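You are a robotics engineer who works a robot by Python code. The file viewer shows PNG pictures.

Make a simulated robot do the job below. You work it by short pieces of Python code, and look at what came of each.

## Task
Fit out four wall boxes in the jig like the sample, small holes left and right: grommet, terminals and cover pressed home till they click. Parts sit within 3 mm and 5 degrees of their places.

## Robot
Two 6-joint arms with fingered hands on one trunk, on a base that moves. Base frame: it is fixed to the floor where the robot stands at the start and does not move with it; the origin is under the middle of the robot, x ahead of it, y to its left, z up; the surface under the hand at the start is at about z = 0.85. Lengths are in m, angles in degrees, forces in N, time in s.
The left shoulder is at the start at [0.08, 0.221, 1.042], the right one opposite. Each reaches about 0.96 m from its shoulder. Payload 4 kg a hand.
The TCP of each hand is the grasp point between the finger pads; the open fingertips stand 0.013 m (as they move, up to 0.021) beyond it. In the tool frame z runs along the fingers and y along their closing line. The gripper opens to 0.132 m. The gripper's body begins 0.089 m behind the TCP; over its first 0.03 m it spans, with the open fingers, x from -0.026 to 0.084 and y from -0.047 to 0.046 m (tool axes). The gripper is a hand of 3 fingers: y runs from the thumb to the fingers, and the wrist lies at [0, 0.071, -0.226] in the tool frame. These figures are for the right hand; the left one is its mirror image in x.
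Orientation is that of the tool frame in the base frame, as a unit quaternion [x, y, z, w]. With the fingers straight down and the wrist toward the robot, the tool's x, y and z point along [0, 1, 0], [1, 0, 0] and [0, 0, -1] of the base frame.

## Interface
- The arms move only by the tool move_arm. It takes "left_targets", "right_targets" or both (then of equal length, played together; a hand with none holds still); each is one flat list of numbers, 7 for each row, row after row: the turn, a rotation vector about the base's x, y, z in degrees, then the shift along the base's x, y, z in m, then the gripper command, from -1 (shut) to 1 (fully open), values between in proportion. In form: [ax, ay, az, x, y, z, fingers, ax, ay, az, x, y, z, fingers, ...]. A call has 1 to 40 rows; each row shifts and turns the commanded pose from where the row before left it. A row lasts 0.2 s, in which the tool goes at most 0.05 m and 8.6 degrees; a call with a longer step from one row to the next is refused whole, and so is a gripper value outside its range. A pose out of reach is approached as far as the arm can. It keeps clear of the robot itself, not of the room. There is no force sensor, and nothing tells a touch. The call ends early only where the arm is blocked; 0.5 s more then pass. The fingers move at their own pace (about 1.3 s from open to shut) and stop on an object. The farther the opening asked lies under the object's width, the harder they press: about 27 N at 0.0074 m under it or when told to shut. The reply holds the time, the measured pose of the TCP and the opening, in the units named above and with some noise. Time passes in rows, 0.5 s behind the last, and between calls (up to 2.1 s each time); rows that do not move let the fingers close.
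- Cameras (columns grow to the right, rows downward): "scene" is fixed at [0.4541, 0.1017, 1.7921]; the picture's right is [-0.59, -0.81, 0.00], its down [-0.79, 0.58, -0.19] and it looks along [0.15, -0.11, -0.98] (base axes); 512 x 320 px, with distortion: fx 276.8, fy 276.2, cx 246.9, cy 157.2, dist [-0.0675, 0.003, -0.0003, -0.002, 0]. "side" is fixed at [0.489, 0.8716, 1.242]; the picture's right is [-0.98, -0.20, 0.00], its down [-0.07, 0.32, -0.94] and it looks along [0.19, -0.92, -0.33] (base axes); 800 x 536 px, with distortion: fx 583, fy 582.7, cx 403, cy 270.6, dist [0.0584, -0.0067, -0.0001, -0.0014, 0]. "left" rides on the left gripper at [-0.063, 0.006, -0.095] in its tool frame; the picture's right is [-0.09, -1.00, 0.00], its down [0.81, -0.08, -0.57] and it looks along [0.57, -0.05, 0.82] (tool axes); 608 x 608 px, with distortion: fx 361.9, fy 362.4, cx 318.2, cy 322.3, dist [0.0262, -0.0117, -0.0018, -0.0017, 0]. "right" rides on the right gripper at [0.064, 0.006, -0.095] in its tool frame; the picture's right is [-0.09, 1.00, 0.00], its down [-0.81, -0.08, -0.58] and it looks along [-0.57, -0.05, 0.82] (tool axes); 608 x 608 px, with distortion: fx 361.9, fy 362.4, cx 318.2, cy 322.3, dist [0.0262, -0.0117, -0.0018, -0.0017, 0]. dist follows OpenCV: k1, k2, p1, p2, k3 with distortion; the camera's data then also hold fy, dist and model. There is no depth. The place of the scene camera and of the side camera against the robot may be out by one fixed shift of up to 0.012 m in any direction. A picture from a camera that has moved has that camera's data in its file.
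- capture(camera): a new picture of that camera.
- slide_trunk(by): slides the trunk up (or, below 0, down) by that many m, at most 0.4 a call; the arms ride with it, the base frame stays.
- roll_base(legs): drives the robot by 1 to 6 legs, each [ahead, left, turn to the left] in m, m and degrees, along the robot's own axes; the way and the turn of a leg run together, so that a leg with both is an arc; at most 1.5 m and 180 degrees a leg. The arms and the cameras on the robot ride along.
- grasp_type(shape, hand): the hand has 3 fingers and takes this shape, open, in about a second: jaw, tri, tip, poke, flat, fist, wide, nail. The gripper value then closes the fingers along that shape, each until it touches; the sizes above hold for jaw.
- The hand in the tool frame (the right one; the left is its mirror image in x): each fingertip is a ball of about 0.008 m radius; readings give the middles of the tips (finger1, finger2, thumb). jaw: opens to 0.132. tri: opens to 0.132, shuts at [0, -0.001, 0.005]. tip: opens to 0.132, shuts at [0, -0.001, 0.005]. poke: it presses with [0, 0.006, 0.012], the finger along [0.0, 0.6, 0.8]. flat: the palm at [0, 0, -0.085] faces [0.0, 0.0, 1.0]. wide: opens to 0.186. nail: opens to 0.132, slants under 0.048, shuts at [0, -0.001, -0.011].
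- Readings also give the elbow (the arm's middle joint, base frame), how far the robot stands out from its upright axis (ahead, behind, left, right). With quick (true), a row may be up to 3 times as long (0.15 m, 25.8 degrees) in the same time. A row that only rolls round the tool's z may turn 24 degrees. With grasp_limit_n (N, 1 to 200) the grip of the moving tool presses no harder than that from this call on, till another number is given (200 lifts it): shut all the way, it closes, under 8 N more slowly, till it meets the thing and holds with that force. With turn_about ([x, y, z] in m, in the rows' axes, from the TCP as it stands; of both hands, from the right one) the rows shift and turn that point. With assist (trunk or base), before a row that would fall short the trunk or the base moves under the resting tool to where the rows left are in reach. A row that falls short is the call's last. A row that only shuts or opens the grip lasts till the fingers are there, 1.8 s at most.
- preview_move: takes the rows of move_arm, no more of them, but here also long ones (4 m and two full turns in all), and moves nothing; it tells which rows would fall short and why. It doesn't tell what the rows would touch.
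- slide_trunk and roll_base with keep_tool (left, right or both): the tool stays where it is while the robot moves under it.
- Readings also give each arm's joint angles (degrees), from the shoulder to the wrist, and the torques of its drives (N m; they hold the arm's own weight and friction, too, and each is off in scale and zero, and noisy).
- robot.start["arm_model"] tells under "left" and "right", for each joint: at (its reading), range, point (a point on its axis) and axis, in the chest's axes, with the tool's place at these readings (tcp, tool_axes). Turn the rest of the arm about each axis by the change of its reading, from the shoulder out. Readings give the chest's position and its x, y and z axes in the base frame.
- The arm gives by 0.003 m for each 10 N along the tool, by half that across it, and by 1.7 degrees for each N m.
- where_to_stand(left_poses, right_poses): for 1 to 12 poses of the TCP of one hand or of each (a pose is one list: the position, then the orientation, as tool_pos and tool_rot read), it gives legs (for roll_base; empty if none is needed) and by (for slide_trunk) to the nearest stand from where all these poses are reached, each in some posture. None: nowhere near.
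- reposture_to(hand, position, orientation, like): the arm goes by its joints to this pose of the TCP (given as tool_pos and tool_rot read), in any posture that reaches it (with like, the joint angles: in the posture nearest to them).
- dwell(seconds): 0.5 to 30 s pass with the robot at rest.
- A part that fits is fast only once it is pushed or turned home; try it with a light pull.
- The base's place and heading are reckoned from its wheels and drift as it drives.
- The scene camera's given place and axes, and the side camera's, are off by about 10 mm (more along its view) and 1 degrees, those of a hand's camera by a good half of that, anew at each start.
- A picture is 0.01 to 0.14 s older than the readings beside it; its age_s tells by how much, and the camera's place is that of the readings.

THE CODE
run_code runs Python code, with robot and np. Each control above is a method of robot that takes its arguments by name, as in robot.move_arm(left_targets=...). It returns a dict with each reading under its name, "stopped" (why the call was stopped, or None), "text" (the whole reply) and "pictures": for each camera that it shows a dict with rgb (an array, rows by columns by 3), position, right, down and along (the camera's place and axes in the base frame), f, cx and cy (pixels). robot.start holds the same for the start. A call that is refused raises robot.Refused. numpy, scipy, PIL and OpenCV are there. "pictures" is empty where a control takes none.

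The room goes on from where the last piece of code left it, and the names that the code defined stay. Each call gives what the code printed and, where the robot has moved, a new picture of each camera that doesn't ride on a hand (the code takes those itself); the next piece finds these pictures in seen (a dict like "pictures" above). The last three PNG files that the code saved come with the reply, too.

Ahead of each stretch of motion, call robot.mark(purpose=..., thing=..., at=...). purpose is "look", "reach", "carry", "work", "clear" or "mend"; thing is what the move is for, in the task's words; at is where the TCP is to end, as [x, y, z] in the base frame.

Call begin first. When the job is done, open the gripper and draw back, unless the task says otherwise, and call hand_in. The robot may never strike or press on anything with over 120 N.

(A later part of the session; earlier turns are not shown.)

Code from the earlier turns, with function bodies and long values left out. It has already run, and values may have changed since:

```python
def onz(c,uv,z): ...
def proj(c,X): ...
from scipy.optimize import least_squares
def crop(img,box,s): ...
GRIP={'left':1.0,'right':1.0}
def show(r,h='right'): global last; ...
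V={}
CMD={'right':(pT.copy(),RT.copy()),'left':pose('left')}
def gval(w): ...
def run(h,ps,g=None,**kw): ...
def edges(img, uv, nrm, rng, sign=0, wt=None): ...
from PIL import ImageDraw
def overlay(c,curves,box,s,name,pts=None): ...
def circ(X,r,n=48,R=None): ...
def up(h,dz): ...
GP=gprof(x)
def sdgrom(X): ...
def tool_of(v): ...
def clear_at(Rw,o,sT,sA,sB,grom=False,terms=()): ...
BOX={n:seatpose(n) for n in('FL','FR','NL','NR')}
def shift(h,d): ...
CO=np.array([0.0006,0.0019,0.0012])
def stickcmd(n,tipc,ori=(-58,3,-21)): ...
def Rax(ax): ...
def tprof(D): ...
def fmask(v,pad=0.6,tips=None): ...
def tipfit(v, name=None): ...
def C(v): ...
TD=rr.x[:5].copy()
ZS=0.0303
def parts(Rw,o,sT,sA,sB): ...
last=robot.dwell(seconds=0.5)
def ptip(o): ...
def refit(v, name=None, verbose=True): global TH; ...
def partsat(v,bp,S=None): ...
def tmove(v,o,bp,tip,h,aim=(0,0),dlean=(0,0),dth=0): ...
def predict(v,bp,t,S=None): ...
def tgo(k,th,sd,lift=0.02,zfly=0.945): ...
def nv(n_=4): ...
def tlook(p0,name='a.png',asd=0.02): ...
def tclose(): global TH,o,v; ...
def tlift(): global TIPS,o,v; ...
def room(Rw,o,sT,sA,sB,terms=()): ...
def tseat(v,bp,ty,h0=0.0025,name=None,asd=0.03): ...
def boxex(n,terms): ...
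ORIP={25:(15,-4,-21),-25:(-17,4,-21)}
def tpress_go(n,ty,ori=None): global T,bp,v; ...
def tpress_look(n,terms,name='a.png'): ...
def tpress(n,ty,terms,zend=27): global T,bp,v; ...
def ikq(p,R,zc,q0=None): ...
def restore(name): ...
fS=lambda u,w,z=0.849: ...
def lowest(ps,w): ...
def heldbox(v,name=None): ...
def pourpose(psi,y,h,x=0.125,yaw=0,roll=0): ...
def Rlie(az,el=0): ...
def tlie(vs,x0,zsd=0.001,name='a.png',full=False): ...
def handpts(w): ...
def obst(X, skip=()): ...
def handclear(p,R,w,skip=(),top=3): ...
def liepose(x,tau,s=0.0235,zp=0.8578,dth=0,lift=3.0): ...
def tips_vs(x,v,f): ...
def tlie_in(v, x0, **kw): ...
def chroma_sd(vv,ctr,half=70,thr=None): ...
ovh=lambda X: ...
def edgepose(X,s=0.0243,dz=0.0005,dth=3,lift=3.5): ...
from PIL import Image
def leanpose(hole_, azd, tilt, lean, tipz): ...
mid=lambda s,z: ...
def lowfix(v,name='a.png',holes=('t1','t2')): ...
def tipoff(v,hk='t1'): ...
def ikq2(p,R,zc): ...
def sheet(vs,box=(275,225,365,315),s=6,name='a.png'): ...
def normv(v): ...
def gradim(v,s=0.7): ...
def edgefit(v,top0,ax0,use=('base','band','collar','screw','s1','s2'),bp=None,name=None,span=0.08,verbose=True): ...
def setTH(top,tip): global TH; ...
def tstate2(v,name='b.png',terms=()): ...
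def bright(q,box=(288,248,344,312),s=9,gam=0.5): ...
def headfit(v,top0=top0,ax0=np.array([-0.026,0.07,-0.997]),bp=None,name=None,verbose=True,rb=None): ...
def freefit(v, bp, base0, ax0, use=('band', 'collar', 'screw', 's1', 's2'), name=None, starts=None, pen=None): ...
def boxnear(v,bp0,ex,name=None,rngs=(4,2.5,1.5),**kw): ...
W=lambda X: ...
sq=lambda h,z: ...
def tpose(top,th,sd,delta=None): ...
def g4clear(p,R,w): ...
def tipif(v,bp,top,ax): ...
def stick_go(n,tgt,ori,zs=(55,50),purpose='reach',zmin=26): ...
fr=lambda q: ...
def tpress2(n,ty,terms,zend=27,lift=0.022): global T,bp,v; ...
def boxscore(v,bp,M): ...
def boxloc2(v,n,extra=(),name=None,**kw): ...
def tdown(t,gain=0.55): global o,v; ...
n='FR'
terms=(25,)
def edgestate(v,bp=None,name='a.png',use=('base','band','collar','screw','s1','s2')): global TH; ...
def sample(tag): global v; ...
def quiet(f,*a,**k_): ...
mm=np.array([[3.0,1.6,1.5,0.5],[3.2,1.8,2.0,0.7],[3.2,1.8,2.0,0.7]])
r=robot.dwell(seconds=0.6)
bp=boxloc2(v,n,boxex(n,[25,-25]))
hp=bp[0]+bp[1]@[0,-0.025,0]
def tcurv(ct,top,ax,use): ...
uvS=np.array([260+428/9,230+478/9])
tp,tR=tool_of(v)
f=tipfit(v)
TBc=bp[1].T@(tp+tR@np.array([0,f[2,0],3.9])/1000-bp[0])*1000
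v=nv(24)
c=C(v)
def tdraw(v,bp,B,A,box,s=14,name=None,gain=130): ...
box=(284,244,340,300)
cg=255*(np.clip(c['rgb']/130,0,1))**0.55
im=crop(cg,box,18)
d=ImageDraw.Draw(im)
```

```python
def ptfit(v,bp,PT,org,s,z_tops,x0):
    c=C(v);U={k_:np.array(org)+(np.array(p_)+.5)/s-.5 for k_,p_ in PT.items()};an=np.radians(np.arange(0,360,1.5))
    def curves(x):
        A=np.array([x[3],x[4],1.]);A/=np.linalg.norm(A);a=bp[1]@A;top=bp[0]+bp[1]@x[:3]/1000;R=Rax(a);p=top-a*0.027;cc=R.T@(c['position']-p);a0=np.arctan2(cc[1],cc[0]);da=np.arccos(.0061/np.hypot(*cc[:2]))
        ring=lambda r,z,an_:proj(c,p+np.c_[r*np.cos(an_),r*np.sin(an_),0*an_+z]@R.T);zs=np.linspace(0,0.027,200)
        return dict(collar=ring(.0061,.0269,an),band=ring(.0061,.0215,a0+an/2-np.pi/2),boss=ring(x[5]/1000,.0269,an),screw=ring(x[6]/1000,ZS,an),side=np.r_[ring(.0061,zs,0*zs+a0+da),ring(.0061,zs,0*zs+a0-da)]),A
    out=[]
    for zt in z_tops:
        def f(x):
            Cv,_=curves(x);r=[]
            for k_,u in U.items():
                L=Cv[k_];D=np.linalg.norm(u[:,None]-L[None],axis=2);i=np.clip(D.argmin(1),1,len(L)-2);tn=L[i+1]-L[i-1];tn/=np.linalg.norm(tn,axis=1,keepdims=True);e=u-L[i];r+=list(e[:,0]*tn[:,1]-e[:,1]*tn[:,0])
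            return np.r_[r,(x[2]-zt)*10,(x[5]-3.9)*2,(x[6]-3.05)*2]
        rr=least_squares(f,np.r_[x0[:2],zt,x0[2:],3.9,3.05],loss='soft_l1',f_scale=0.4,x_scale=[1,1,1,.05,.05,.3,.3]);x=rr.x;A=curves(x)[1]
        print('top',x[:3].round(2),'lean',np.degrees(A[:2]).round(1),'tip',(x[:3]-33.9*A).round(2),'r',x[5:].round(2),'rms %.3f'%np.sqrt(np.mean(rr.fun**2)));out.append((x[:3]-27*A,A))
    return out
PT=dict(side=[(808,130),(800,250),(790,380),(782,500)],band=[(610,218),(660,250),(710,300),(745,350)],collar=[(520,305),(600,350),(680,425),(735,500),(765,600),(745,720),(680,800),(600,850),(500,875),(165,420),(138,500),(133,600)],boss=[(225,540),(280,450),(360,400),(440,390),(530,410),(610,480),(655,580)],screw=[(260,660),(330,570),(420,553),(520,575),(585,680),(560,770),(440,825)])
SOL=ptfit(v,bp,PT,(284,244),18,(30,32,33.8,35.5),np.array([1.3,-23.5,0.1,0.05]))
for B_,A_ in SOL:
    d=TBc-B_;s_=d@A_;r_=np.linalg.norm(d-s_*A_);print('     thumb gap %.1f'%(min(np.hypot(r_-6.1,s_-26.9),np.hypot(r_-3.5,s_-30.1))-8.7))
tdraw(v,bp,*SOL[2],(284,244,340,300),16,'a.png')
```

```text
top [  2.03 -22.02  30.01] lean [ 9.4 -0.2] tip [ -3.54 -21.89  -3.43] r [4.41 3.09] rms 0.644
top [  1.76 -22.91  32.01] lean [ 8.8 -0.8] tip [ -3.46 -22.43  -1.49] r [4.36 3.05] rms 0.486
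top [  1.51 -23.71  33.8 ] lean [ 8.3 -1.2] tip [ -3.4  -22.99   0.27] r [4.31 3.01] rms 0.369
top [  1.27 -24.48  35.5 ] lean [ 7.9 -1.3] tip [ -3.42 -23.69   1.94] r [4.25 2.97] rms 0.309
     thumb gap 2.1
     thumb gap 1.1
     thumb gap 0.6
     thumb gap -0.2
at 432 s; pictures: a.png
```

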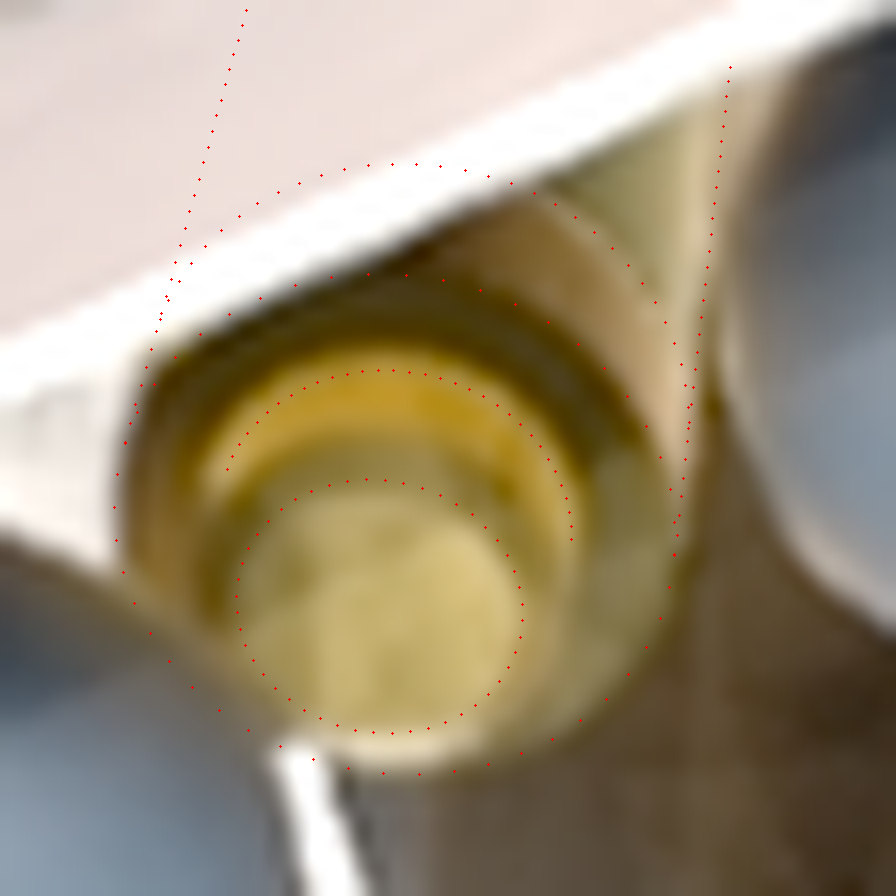

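```python
tp,tR=tool_of(v)
for nm,q in (('A',(12,9.2,4.8)),('T',(0,-10.2,3.6))): print(nm,bp[1].T@(tp+tR@np.array(q)/1000-bp[0])*1000)
robot.mark(purpose='mend',thing='terminal',at=list(map(float,CMD['right'][0]+[0,0,0.0006])))
run('right',[up('right',0.0006)]*4,gval(0.002),grasp_limit_n=1.5)
v=nv(16);bp=boxloc2(v,n,boxex(n,[25,-25]));f=tipfit(v);tp,tR=tool_of(v);print('tcp',bp[1].T@(tp-bp[0])*1000)
def zoom(v,box=(284,244,340,300),s=18,name='a.png',gain=130):
    cg=255*(np.clip(V[v]['rgb']/gain,0,1))**0.55;im=crop(cg,box,s);d=ImageDraw.Draw(im)
    for g_ in range(0,im.width,5*s): d.line([(g_,0),(g_,14)],fill='red');d.line([(0,g_),(14,g_)],fill='red')
    if name: im.save(name)
    return im
zoom(v,(284,248,340,304));crop(C(v)['rgb'],(220,200,420,400),5).save('b.png')
```

```text
A [-11.1305 -26.6863  40.7063]
T [ 11.1421 -21.6543  40.0663]
stopped: None | t 432.7 | right [0.5322, -0.0594, 0.9103] [-0.45, 0.892, 0.03, -0.028] open 0.0001 q [-25.5, 11.9, 0.0, 77.3, -32.8, -74.4, -113.7] chest [0.0021, -0.0001, 1.5417]
   meas-cmd mm [ 1.2 -2.1  2.1] deg [-0.09  0.14 -0.03] tq [0.37, 11.58, -1.57, 6.56, -0.45, 0.05, -0.06]
v251 FR box moved (box axes) [ 0.   -1.32  0.84] yaw -1.02 tilt [0.   0.04] score 1896
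   tips A,B,T (y,z) [[7.66, 5.51], [4.88, 5.85], [-9.46, 3.83]] read [ 8.   5.2 -8.9]
tcp [  2.1723 -18.1775  45.0778]
at 433 s; pictures: scene, side, a.png, b.png
```

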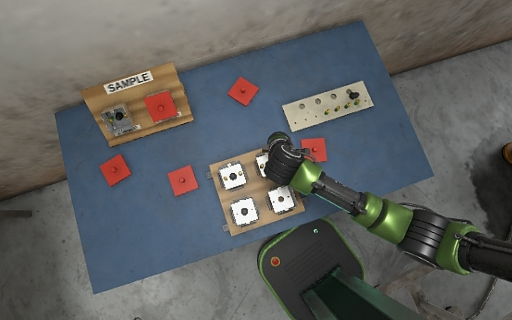

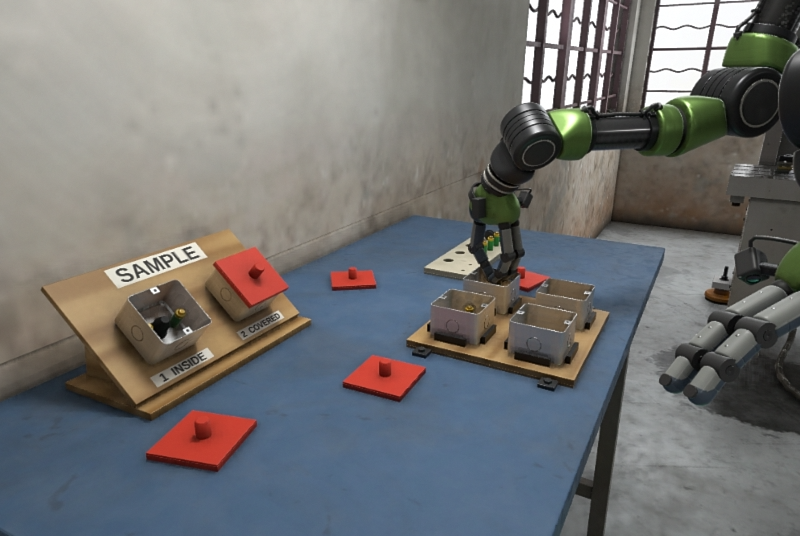

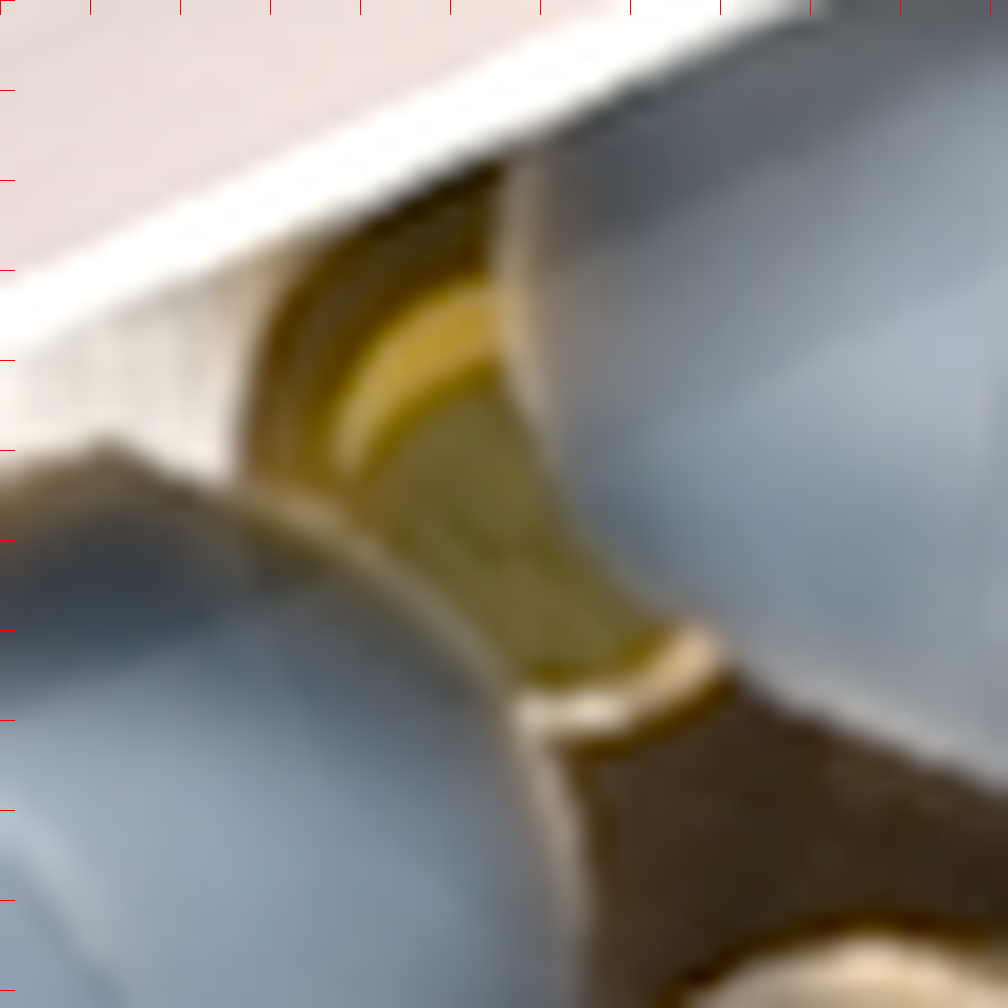

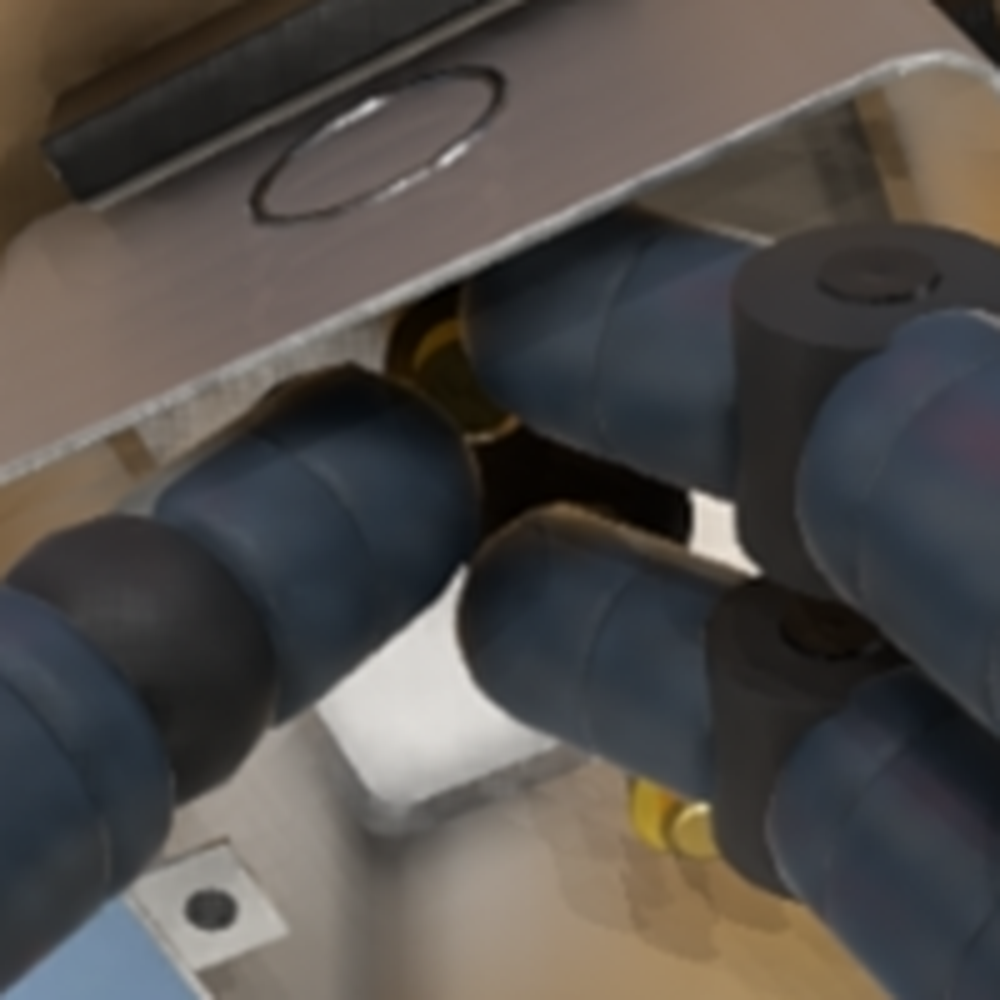

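```python
v0=v
run('right',[up('right',0.0012)])
v=nv(16);bp=boxloc2(v,n,boxex(n,[25,-25]));f=tipfit(v);tp,tR=tool_of(v);print('tcp',bp[1].T@(tp-bp[0])*1000)
Image.fromarray(np.hstack([np.array(zoom(q,(288,252,332,296),18,None)) for q in (v0,v)])).save('a.png')
```

```text
stopped: None | t 433.2 | right [0.5328, -0.0594, 0.9089] [-0.45, 0.892, 0.029, -0.029] open 0.0001 q [-25.5, 11.9, 0.0, 77.5, -32.7, -74.6, -113.8] chest [0.0022, -0.0001, 1.5416]
   meas-cmd mm [ 1.8 -2.1 -0.5] deg [-0.24  0.19 -0.02] tq [0.47, 12.02, -1.16, 6.89, -0.5, 0.05, -0.14]
v252 FR box moved (box axes) [ 0.58 -1.18  0.06] yaw -0.34 tilt [-0.01  0.02] score 1838
   tips A,B,T (y,z) [[6.93, 4.77], [4.63, 5.77], [-8.38, 4.52]] read [ 6.5  5.2 -8.3]
tcp [  2.2902 -17.8875  46.2022]
at 433 s; pictures: scene, side, a.png
```

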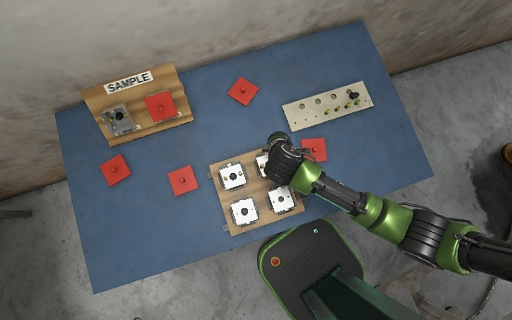

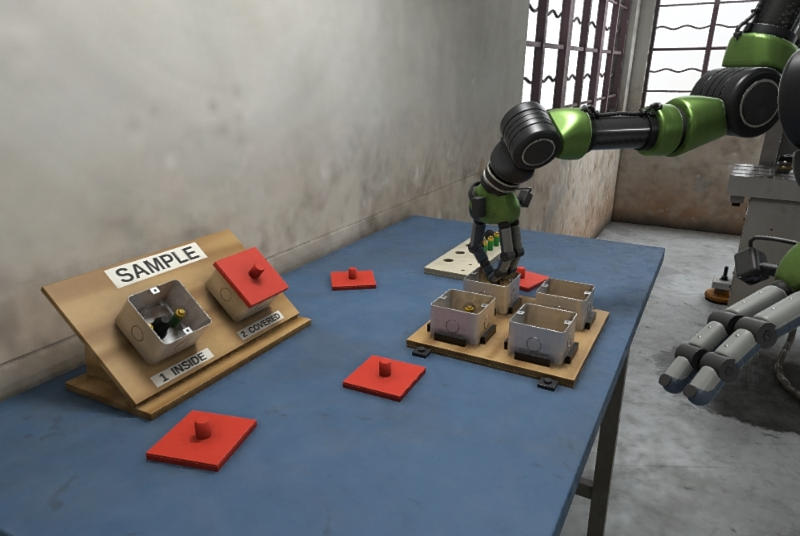

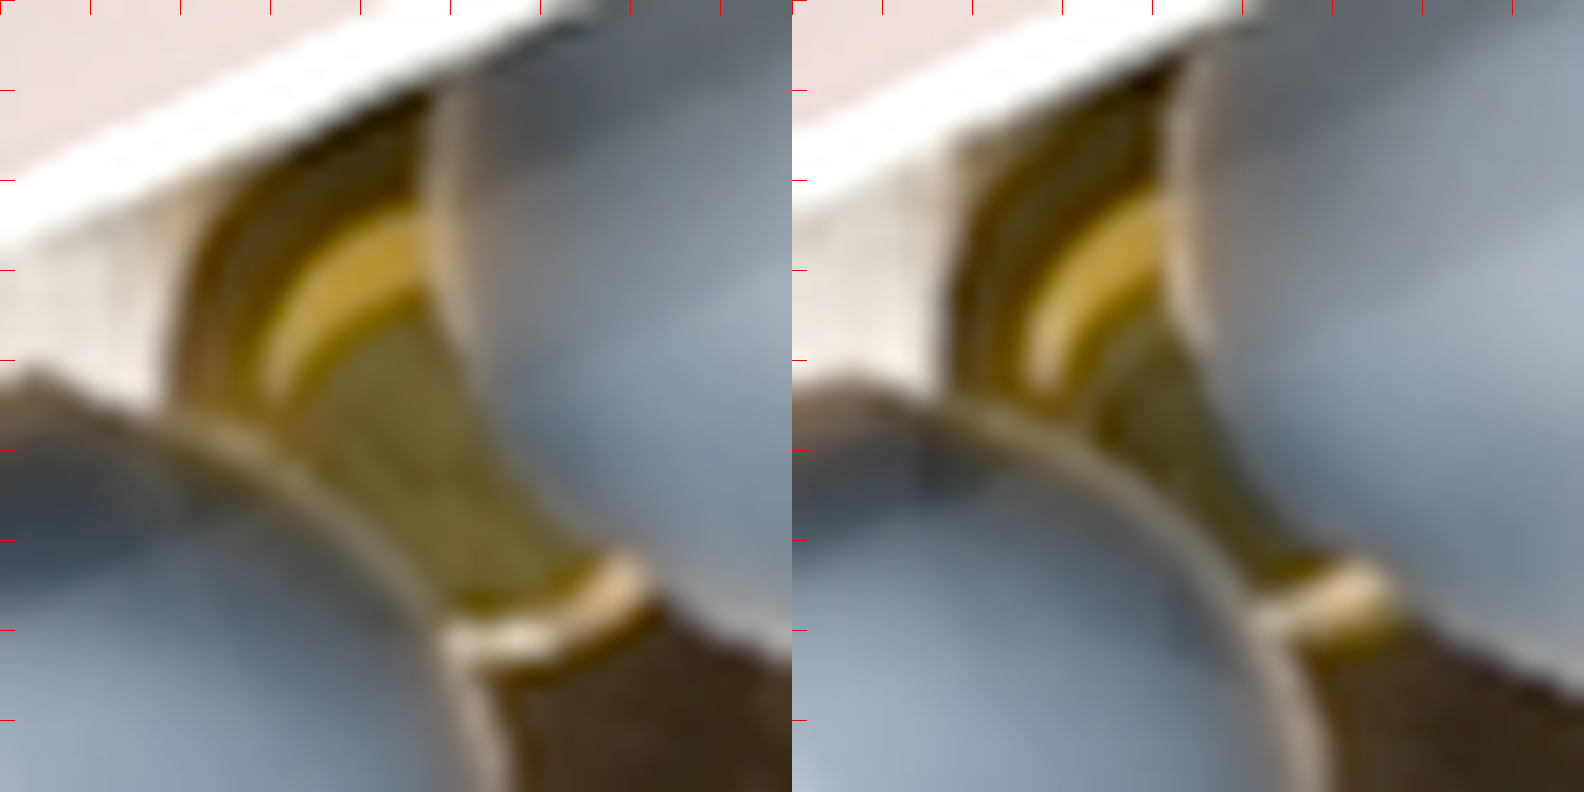

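```python
c=C(v);print(bp[1].T@(onz(c,np.array([312.9,278.1]),bp[0][2]+0.0375).ravel()-bp[0])*1000)
Rb,ob=bp[1].T@tR,bp[1].T@(tp-bp[0])*1000;Vc=ob+Rb@np.array([6,-0.7,4.6]);print('V centre',Vc)
for d_ in ((0,0,0),(-1,4,-0.6),(-2,8,-1.2),(-2.5,11,-1.9),(-2.5,13,-2.4)):
    print(d_,(parts(Rb,ob+d_,8.4,6.9,4.6)-mm).round(1).tolist())
for hd in (-80,-60,-40,-20,0,20,35):
    pd,Rd=stickcmd(n,(2,-12,42),(hd,0,-21));print(hd,ikq2(pd,Rd,1.541),handclear(pd-CO,Rd,0.132,skip=('FR',),top=2),np.round(clear_at(BOX[n][1].T@Rd,BOX[n][1].T@(pd-CO-BOX[n][0])*1000,75,74,74),1))
```

```text
[  0.3242 -22.9845  37.495 ]
V centre [  0.5468 -23.738   41.6875]
(0, 0, 0) [[4.0, 3.0, 10.5, 12.2], [5.8, -0.1, 9.6, 17.9], [13.8, 21.7, 7.1, 3.7]]
(-1, 4, -0.6) [[4.4, 6.3, 7.4, 8.6], [4.7, 3.9, 6.0, 14.7], [12.7, 22.7, 6.0, 3.1]]
(-2, 8, -1.2) [[4.8, 9.7, 4.4, 5.4], [3.5, 7.9, 2.6, 11.7], [11.5, 18.7, 5.2, 2.5]]
(-2.5, 11, -1.9) [[4.7, 12.4, 2.3, 3.1], [2.7, 10.9, -0.1, 9.5], [10.8, 15.6, 5.4, 1.9]]
(-2.5, 13, -2.4) [[4.4, 14.2, 0.9, 1.9], [2.4, 12.9, -1.5, 7.9], [10.6, 13.6, 6.0, 1.8]]
-80 ok [-26, 20, 70, -16, -101, -60] el [ 0.23 -0.15  1.2 ] [(33.1, 'jig'), (36.8, 'FL')] [15.2 87.8 91. ]
-60 ok [-27, 17, 75, -19, -97, -78] el [ 0.21 -0.15  1.2 ] [(33.1, 'jig'), (36.9, 'NL')] [15.4 82.3 84.1]
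-40 ok [-27, 14, 79, -19, -91, -98] el [ 0.2  -0.16  1.19] [(33.1, 'jig'), (36.8, 'NL')] [15.6 85.7 82.8]
-20 ok [-26, 11, 83, -17, -86, -118] el [ 0.18 -0.17  1.18] [(33.1, 'jig'), (36.8, 'NR')] [15.9 95.8 90.1]
0 ok [-25, 9, 86, -12, -81, -139] el [ 0.17 -0.18  1.18] [(33.1, 'jig'), (36.8, 'NR')] [16.3 98.1 98.1]
20 ok [-23, 8, 88, -6, -78, -161] el [ 0.16 -0.19  1.17] [(33.1, 'jig'), (38.3, 'NR')] [16.5 94.8 96.3]
35 NO0.018 [-23, 7, 89, -5, -77, -172] el [ 0.16 -0.19  1.17] [(33.1, 'jig'), (46.1, 'table')] [16.5 95.3 94.6]
at 433 s; pictures: none, as the robot has not moved
```

```python
Bx=BOX[n][1]
ps=[shift('right',Bx@np.array(d_)/1000) for d_ in ((-0.3,1.5,-0.6),(-0.8,4,-1.0),(-1.3,7,-1.5),(-1.7,9.3,-1.9),(-1.8,10.3,-2.1))]
robot.mark(purpose='mend',thing='terminal',at=list(map(float,ps[-1][0])))
run('right',ps)
v=nv(8);bp=boxloc2(v,n,boxex(n,[25]));f=tipfit(v);tp,tR=tool_of(v);print('tcp',bp[1].T@(tp-bp[0])*1000)
crop(255*(np.clip(C(v)['rgb']/170,0,1))**0.6,(240,210,400,370),6).save('a.png')
```

```text
stopped: None | t 434.7 | right [0.5326, -0.048, 0.9092] [-0.45, 0.892, 0.029, -0.029] open 0.0001 q [-26.7, 12.8, 0.0, 76.3, -33.1, -74.9, -112.6] chest [0.0022, -0.0001, 1.5417]
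   meas-cmd mm [ 0.4 -1.1  1.9] deg [-0.24  0.19 -0.02] tq [-0.69, 12.67, -1.38, 5.78, -0.42, 0.1, 0.01]
v253 FR box moved (box axes) [ 0.67 -1.08 -0.12] yaw -0.15 tilt [-0.05  0.27] score 1882
   tips A,B,T (y,z) [[5.96, 4.15], [3.96, 5.92], [-7.79, 4.33]] read [ 5.9  4.1 -8.3]
tcp [-0.5822 -7.7165 45.4296]
at 435 s; pictures: scene, side, a.png
```

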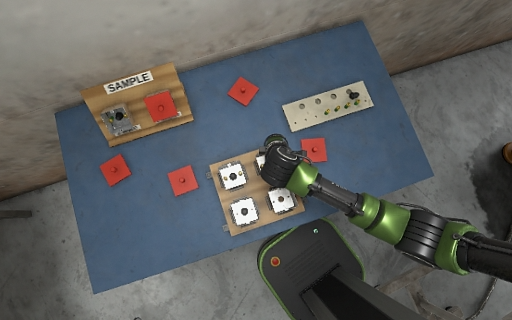

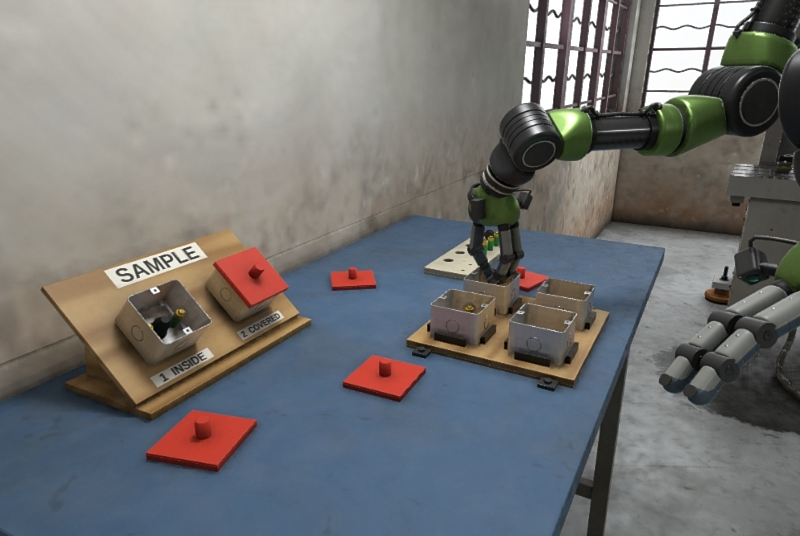

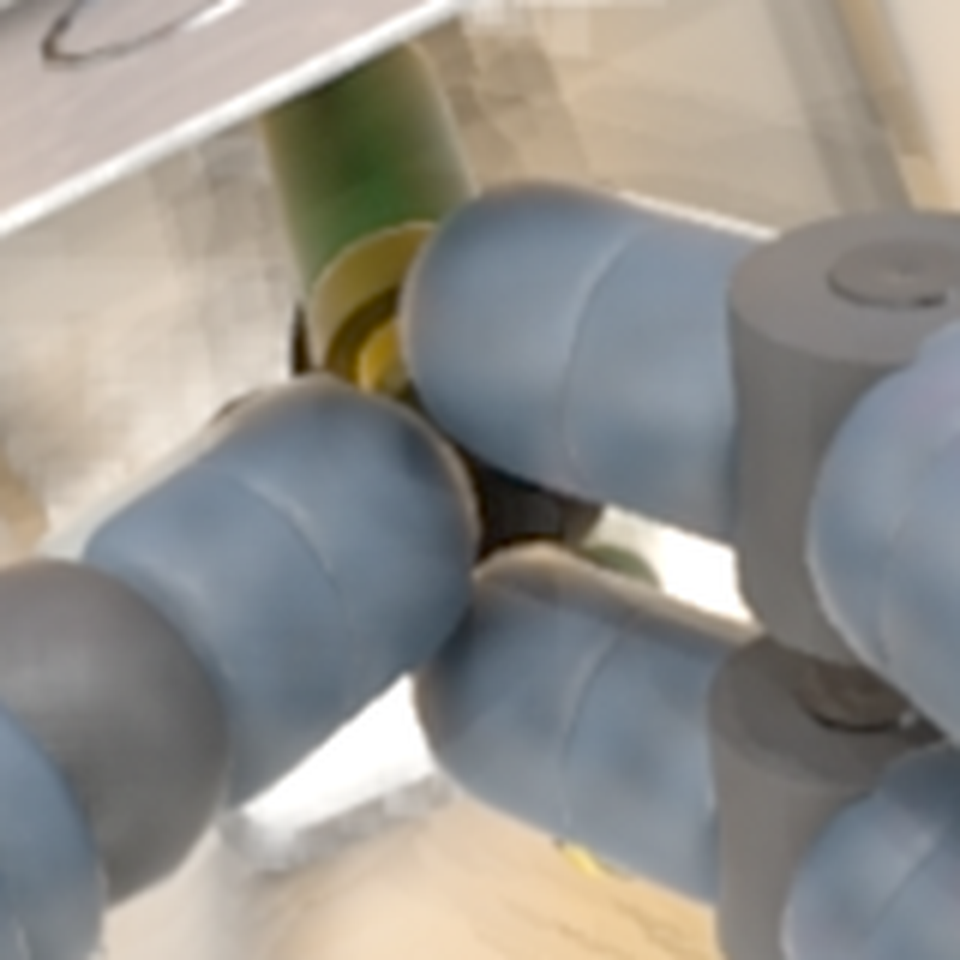

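```python
PT=dict(side=[(262,125),(280,190),(297,255),(308,300),(430,50),(450,115),(470,180)],band=[(312,300),(330,268),(360,243),(400,227),(430,225)],collar=[(328,350),(345,320),(375,297),(398,287)],boss=[(360,375),(372,345),(393,325)])
SOL=ptfit(v,bp,PT,(240,210),6,(30,32,33.5,35),np.array([-1.5,-13,0.05,0.3]))
for B_,A_ in SOL: ss=np.linspace(0,27,55);print('    gap to grommet %.2f'%(sdgrom(B_+ss[:,None]*A_-[0,0,1.3]).min()-6.1))
tdraw(v,bp,*SOL[2],(265,210,345,300),10,'a.png',170)
```

```text
top [ -2.1  -12.75  30.  ] lean [-0.5 17.7] tip [ -1.81 -23.22  -2.24] r [3.89 3.05] rms 0.463
top [ -2.42 -13.49  32.  ] lean [-0.9 16.4] tip [ -1.91 -23.17  -0.49] r [3.91 3.05] rms 0.611
top [ -2.67 -14.05  33.5 ] lean [-1.1 15.5] tip [ -2.01 -23.2    0.86] r [3.92 3.05] rms 0.727
top [ -2.91 -14.62  35.  ] lean [-1.3 14.7] tip [ -2.13 -23.29   2.24] r [3.94 3.05] rms 0.844
    gap to grommet 0.03
    gap to grommet 1.10
    gap to grommet 1.88
    gap to grommet 2.64
at 435 s; pictures: a.png
```

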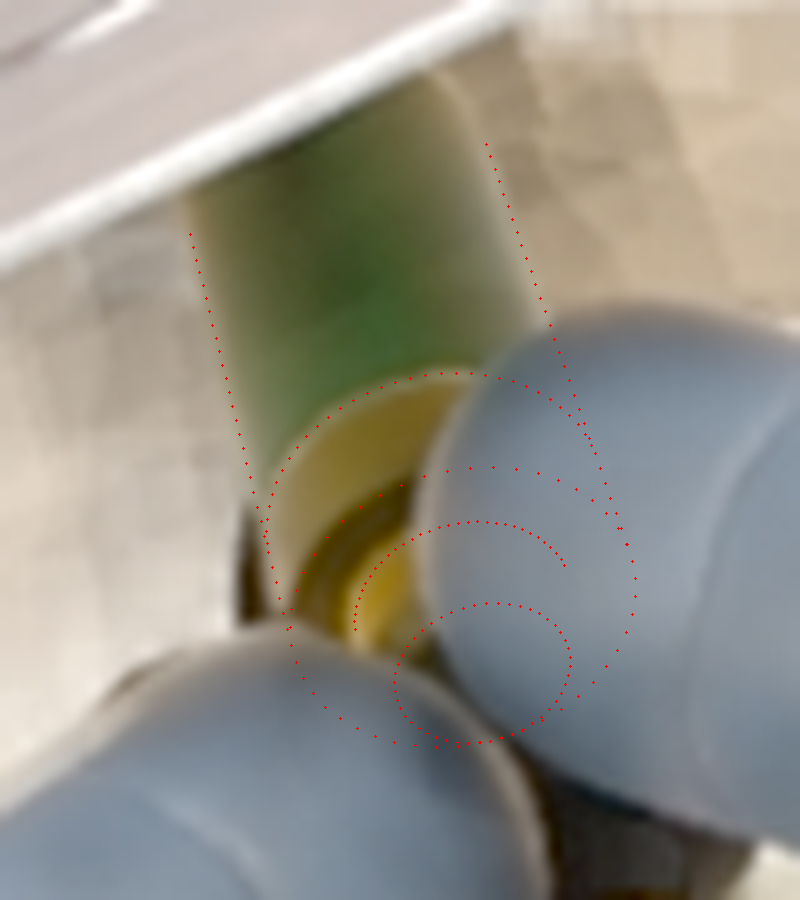

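```python
ps=[shift('right',Bx@np.array(d_)/1000) for d_ in ((1.2,0.6,-0.3),(1.7,1.8,-0.4),(1.7,2.8,0),(1.7,2.8,1.0),(1.7,2.8,1.0))]
run('right',ps)
v=nv(8);bp=boxloc2(v,n,boxex(n,[25]));f=tipfit(v);tp,tR=tool_of(v);print('tcp',bp[1].T@(tp-bp[0])*1000);va=v
r=robot.dwell(seconds=0.6);quiet(show,r,'right');v=nv(8)
Image.fromarray(np.hstack([np.array(crop(255*(np.clip(C(q)['rgb']/170,0,1))**0.6,(260,200,360,310),8)) for q in (va,v)])).save('a.png')
```

```text
stopped: None | t 435.8 | right [0.535, -0.0464, 0.9086] [-0.45, 0.892, 0.029, -0.029] open 0.0001 q [-26.8, 13.4, 0.0, 75.5, -33.1, -74.8, -112.4] chest [0.0023, -0.0002, 1.5416]
   meas-cmd mm [ 0.4 -1.7  0.3] deg [-0.24  0.19 -0.02] tq [-0.15, 12.55, -1.21, 6.87, -0.36, 0.11, -0.07]
v254 FR box moved (box axes) [-0.2  -1.52  0.23] yaw -0.19 tilt [-0.03  0.17] score 1722
   tips A,B,T (y,z) [[5.19, 4.81], [4.1, 5.64], [-7.59, 4.29]] read [ 5.6  4.1 -6.9]
tcp [ 1.3805 -4.6582 45.4788]
at 436 s; pictures: scene, side, a.png
```

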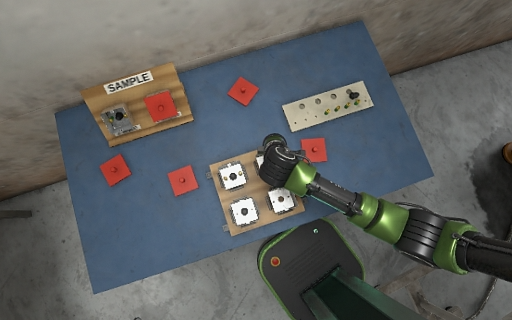

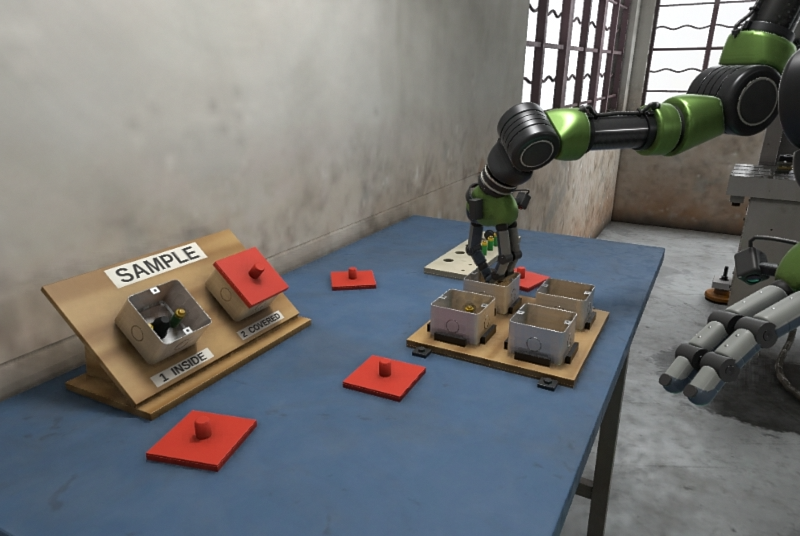

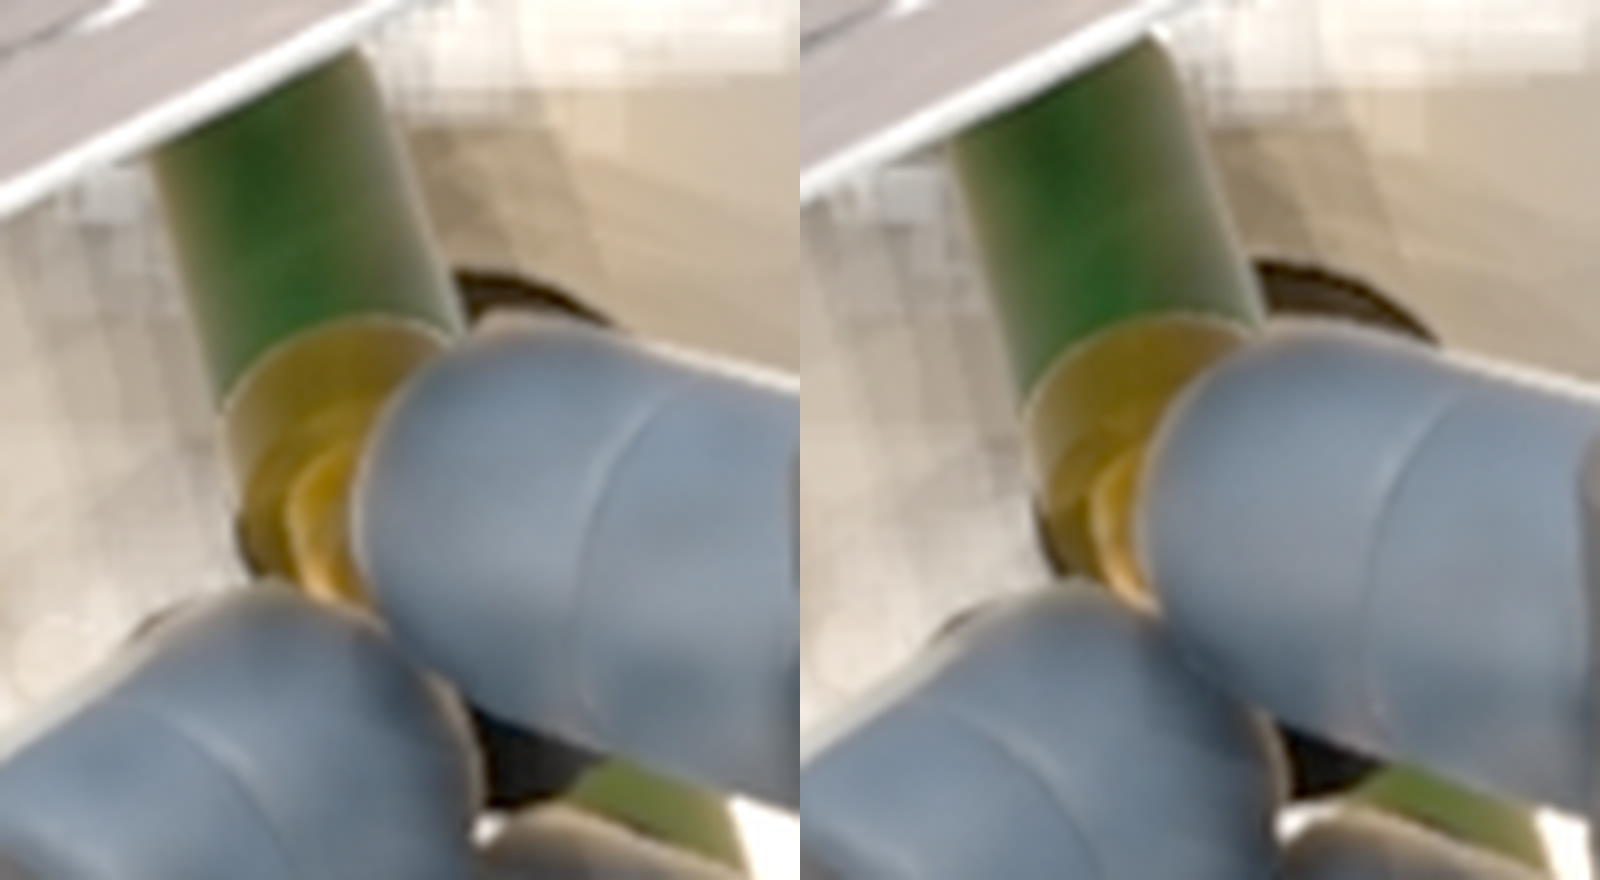

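```python
v=nv(16);bp=boxloc2(v,n,boxex(n,[25]));f=tipfit(v);tp,tR=tool_of(v);print('tcp',bp[1].T@(tp-bp[0])*1000)
for nm,q in (('A',(12,f[0,0],4.8)),('T',(0,f[2,0],3.9))): print(nm,bp[1].T@(tp+tR@np.array(q)/1000-bp[0])*1000)
crop(255*(np.clip(C(v)['rgb']/190,0,1))**0.7,(270,195,330,280),12).save('a.png')
def autoside(v,bp,B,A,rng=3):
    # edge points along the body's two sides and the band, found from a guess
    c=C(v);M=fmask(v,0.3);a=bp[1]@A;top=bp[0]+bp[1]@B/1000+a*0.027;out={}
    for k_,(X,_) in tcurv(c,top,a,('s1','s2','band','base','boss')).items():
        if k_=='boss': continue
        uv=proj(c,X);tn=np.gradient(uv,axis=0);nn=np.c_[tn[:,1],-tn[:,0]];nn/=np.linalg.norm(nn,axis=1,keepdims=True);iu=uv.round().astype(int);ok=M[iu[:,1],iu[:,0]]==0
        cb=bp[1].T@(c['position']-bp[0]);Xq=(X-bp[0])@bp[1];Y=Xq+(cb-Xq)*((0.049-Xq[:,2])/(cb[2]-Xq[:,2]))[:,None];ok&=np.abs(Y[:,:2]).max(1)<0.0355
        E,s=edges(c['rgb'],uv,nn,rng,0);out[k_]=E[ok&(s>2)]
    return out
```

```text
v256 FR box moved (box axes) [-0.14 -1.5   0.02] yaw -0.28 tilt [-0.02  0.15] score 1684
   tips A,B,T (y,z) [[4.44, 3.58], [4.16, 5.62], [-7.41, 4.08]] read [ 5.6  4.1 -6.9]
tcp [ 1.5165 -4.4672 46.0245]
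A [ -7.107  -14.2142  41.8534]
T [ 8.1373 -6.9469 41.5347]
at 436 s; pictures: a.png
```

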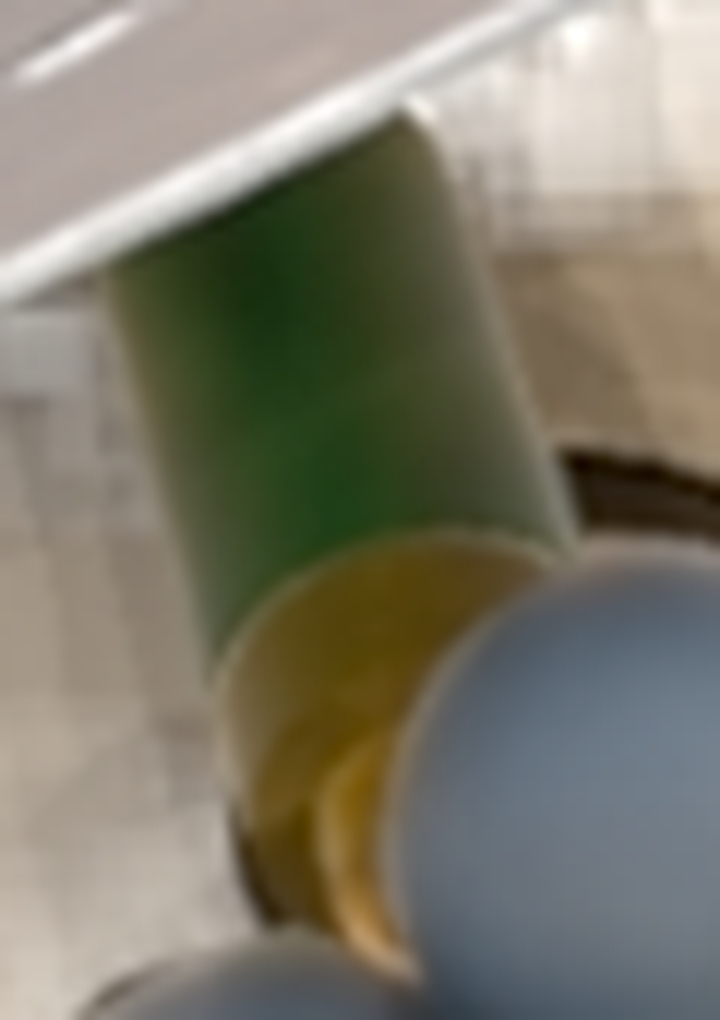

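```python
import inspect
print(ORIP,ZS,CO,GRIP)
v=nv(8)
bp=boxnear(v,bp,boxex(n,terms),None,skip=('hR',))
Image.fromarray(np.clip(V[v]['rgb']*1.6,0,255).astype(np.uint8)).resize((1216,1216),Image.LANCZOS).save('a.png')
zoom(v,(270,195,350,275),12,'b.png')
```

```text
{25: (15, -4, -21), -25: (-17, 4, -21)} 0.0303 [0.0006 0.0019 0.0012] {'left': 1.0, 'right': -0.9696969696969697}
v257 FR box shift [-0.   -0.01  0.03] yaw 0.01 tilt [-0.14 -0.02] {'rim': (47, 0.03)}
at 436 s; pictures: a.png, b.png
```

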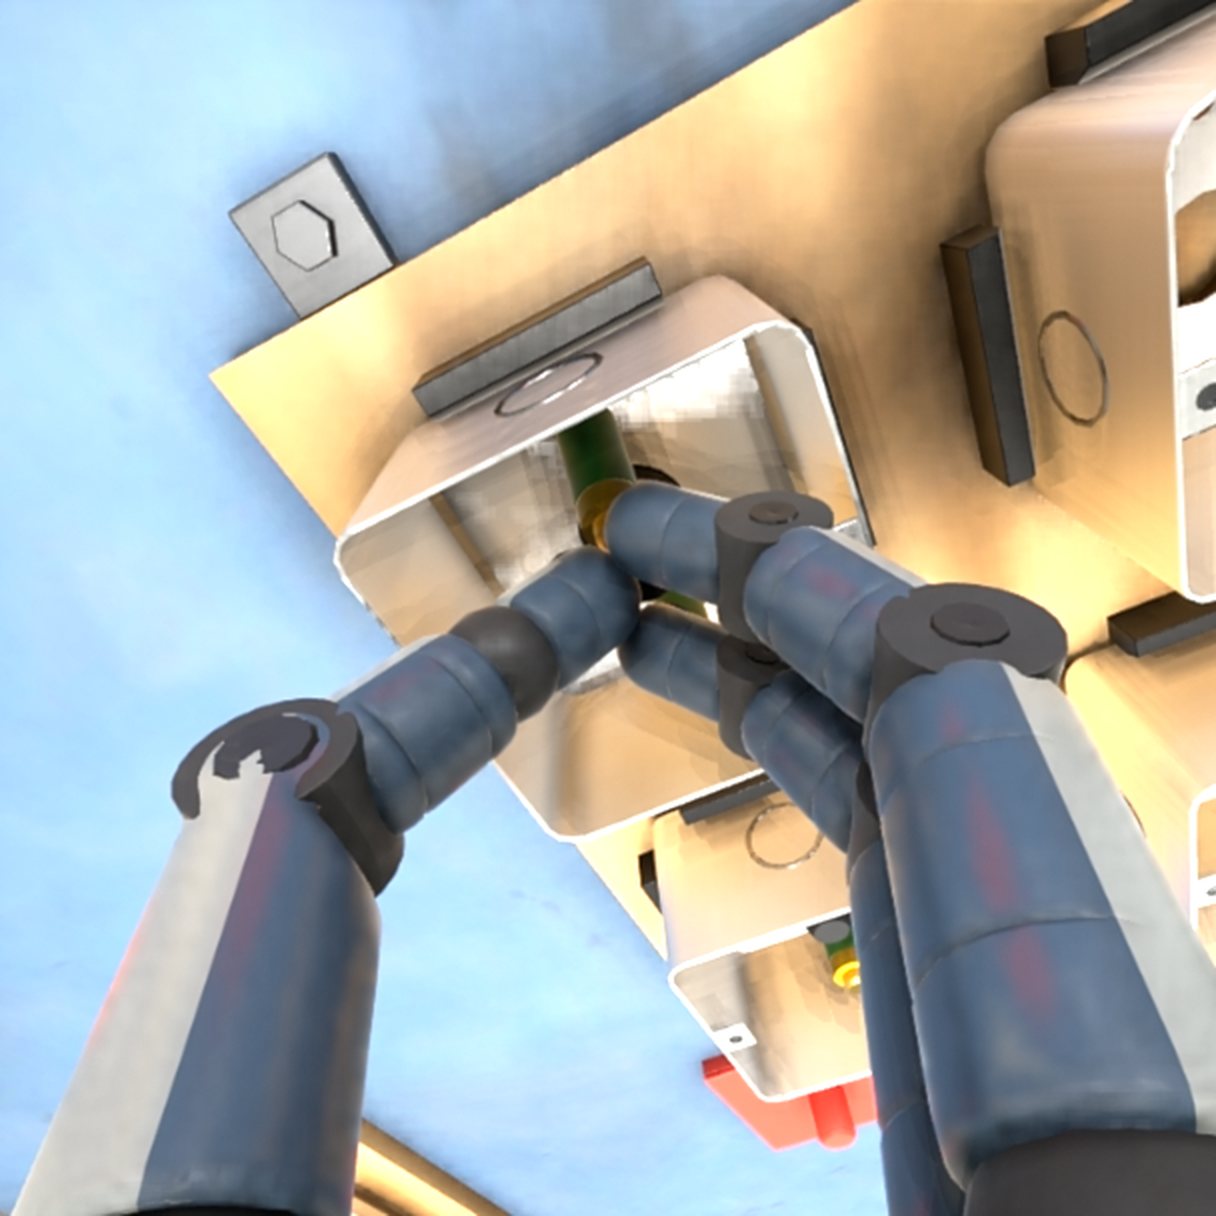

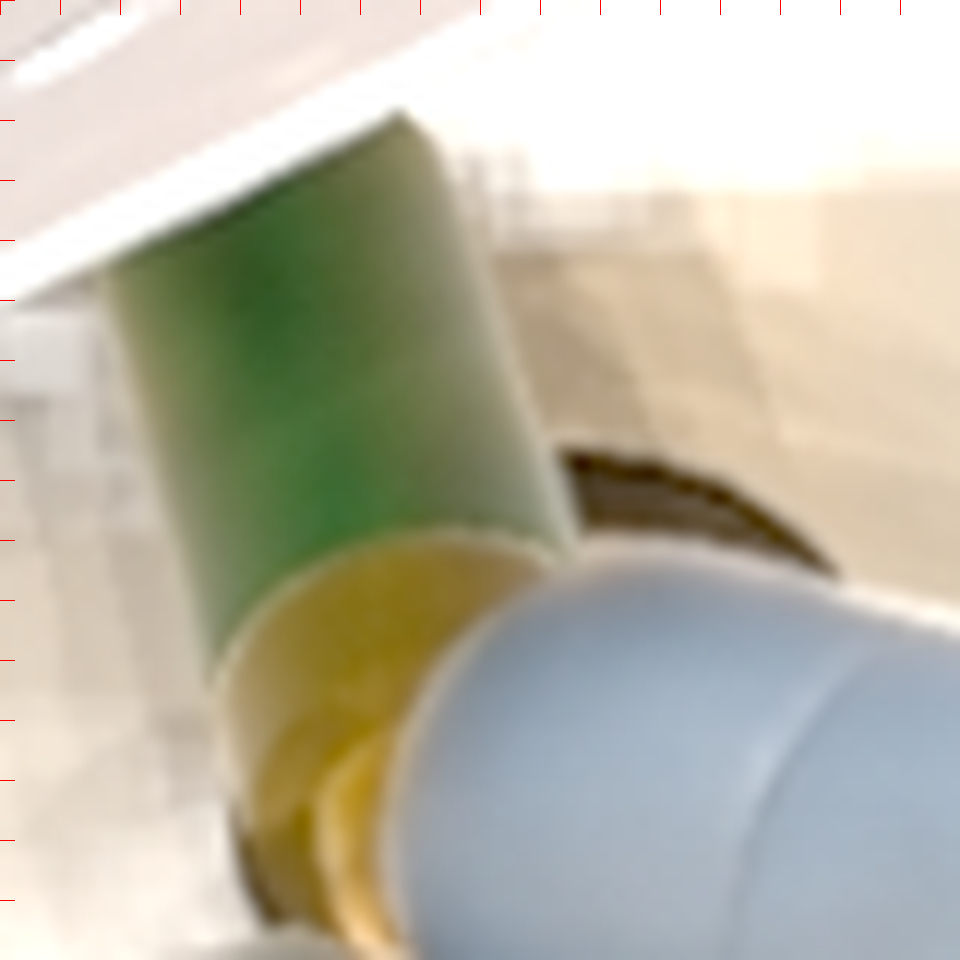

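```python
print(TD);print(np.round(np.array(tprof(TD))*1000,2));print(np.round(np.array(GP)*1000,2))
PT=dict(side=[(105,280),(160,480),(215,690),(450,180),(510,360),(575,540)],band=[(218,690),(280,590),(370,540),(460,530),(550,550)])
out=ptfit(v,bp,PT,(270,195),12,(32.5,33.2,34),np.array([-2,-13,0,0.33]))
tp,tR=tool_of(v);print('tcp',bp[1].T@(tp-bp[0])*1000)
print({k:v_ for k,v_ in last.items() if k.startswith('right') })
```

```text
[ 0.0061  0.0215  0.0061  0.0269 -0.0002]
[[ 6.11 -0.22]
 [ 6.11 21.55]
 [ 6.12 21.56]
 [ 6.12 26.91]]
[[12.43  0.  ]
 [12.43  2.47]
 [ 9.88  2.57]
 [ 9.88 17.69]
 [ 4.94 27.7 ]]
top [ -0.65 -13.33  32.5 ] lean [-0.3 21.5] tip [ -0.49 -26.07   1.08] r [3.9  3.05] rms 0.505
top [ -0.75 -13.57  33.2 ] lean [-0.3 21.4] tip [ -0.56 -26.23   1.75] r [3.9  3.05] rms 0.558
top [ -0.88 -13.84  34.  ] lean [-0.4 21.3] tip [ -0.62 -26.42   2.52] r [3.9  3.05] rms 0.620
tcp [ 1.518  -4.4442 45.9998]
{'right_tool_pos': [0.5352, -0.0463, 0.909], 'right_tool_rot': [-0.45, 0.892, 0.029, -0.029], 'right_opening': 0.0001, 'right_shape': 'tip', 'right_fingertips': [[0.0122, 0.0056, 0.0055], [-0.0113, 0.0041, 0.0047], [0.0004, -0.0069, 0.0039]], 'right_joint angles': [-26.8, 13.4, 0.0, 75.6, -33.1, -74.9, -112.4], 'right_joint torques': [0.41, 12.12, -1.49, 6.75, -0.34, 0.22, 0.0], 'right_elbow': [0.1905, -0.1664, 1.183]}
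at 436 s; pictures: none, as the robot has not moved
```

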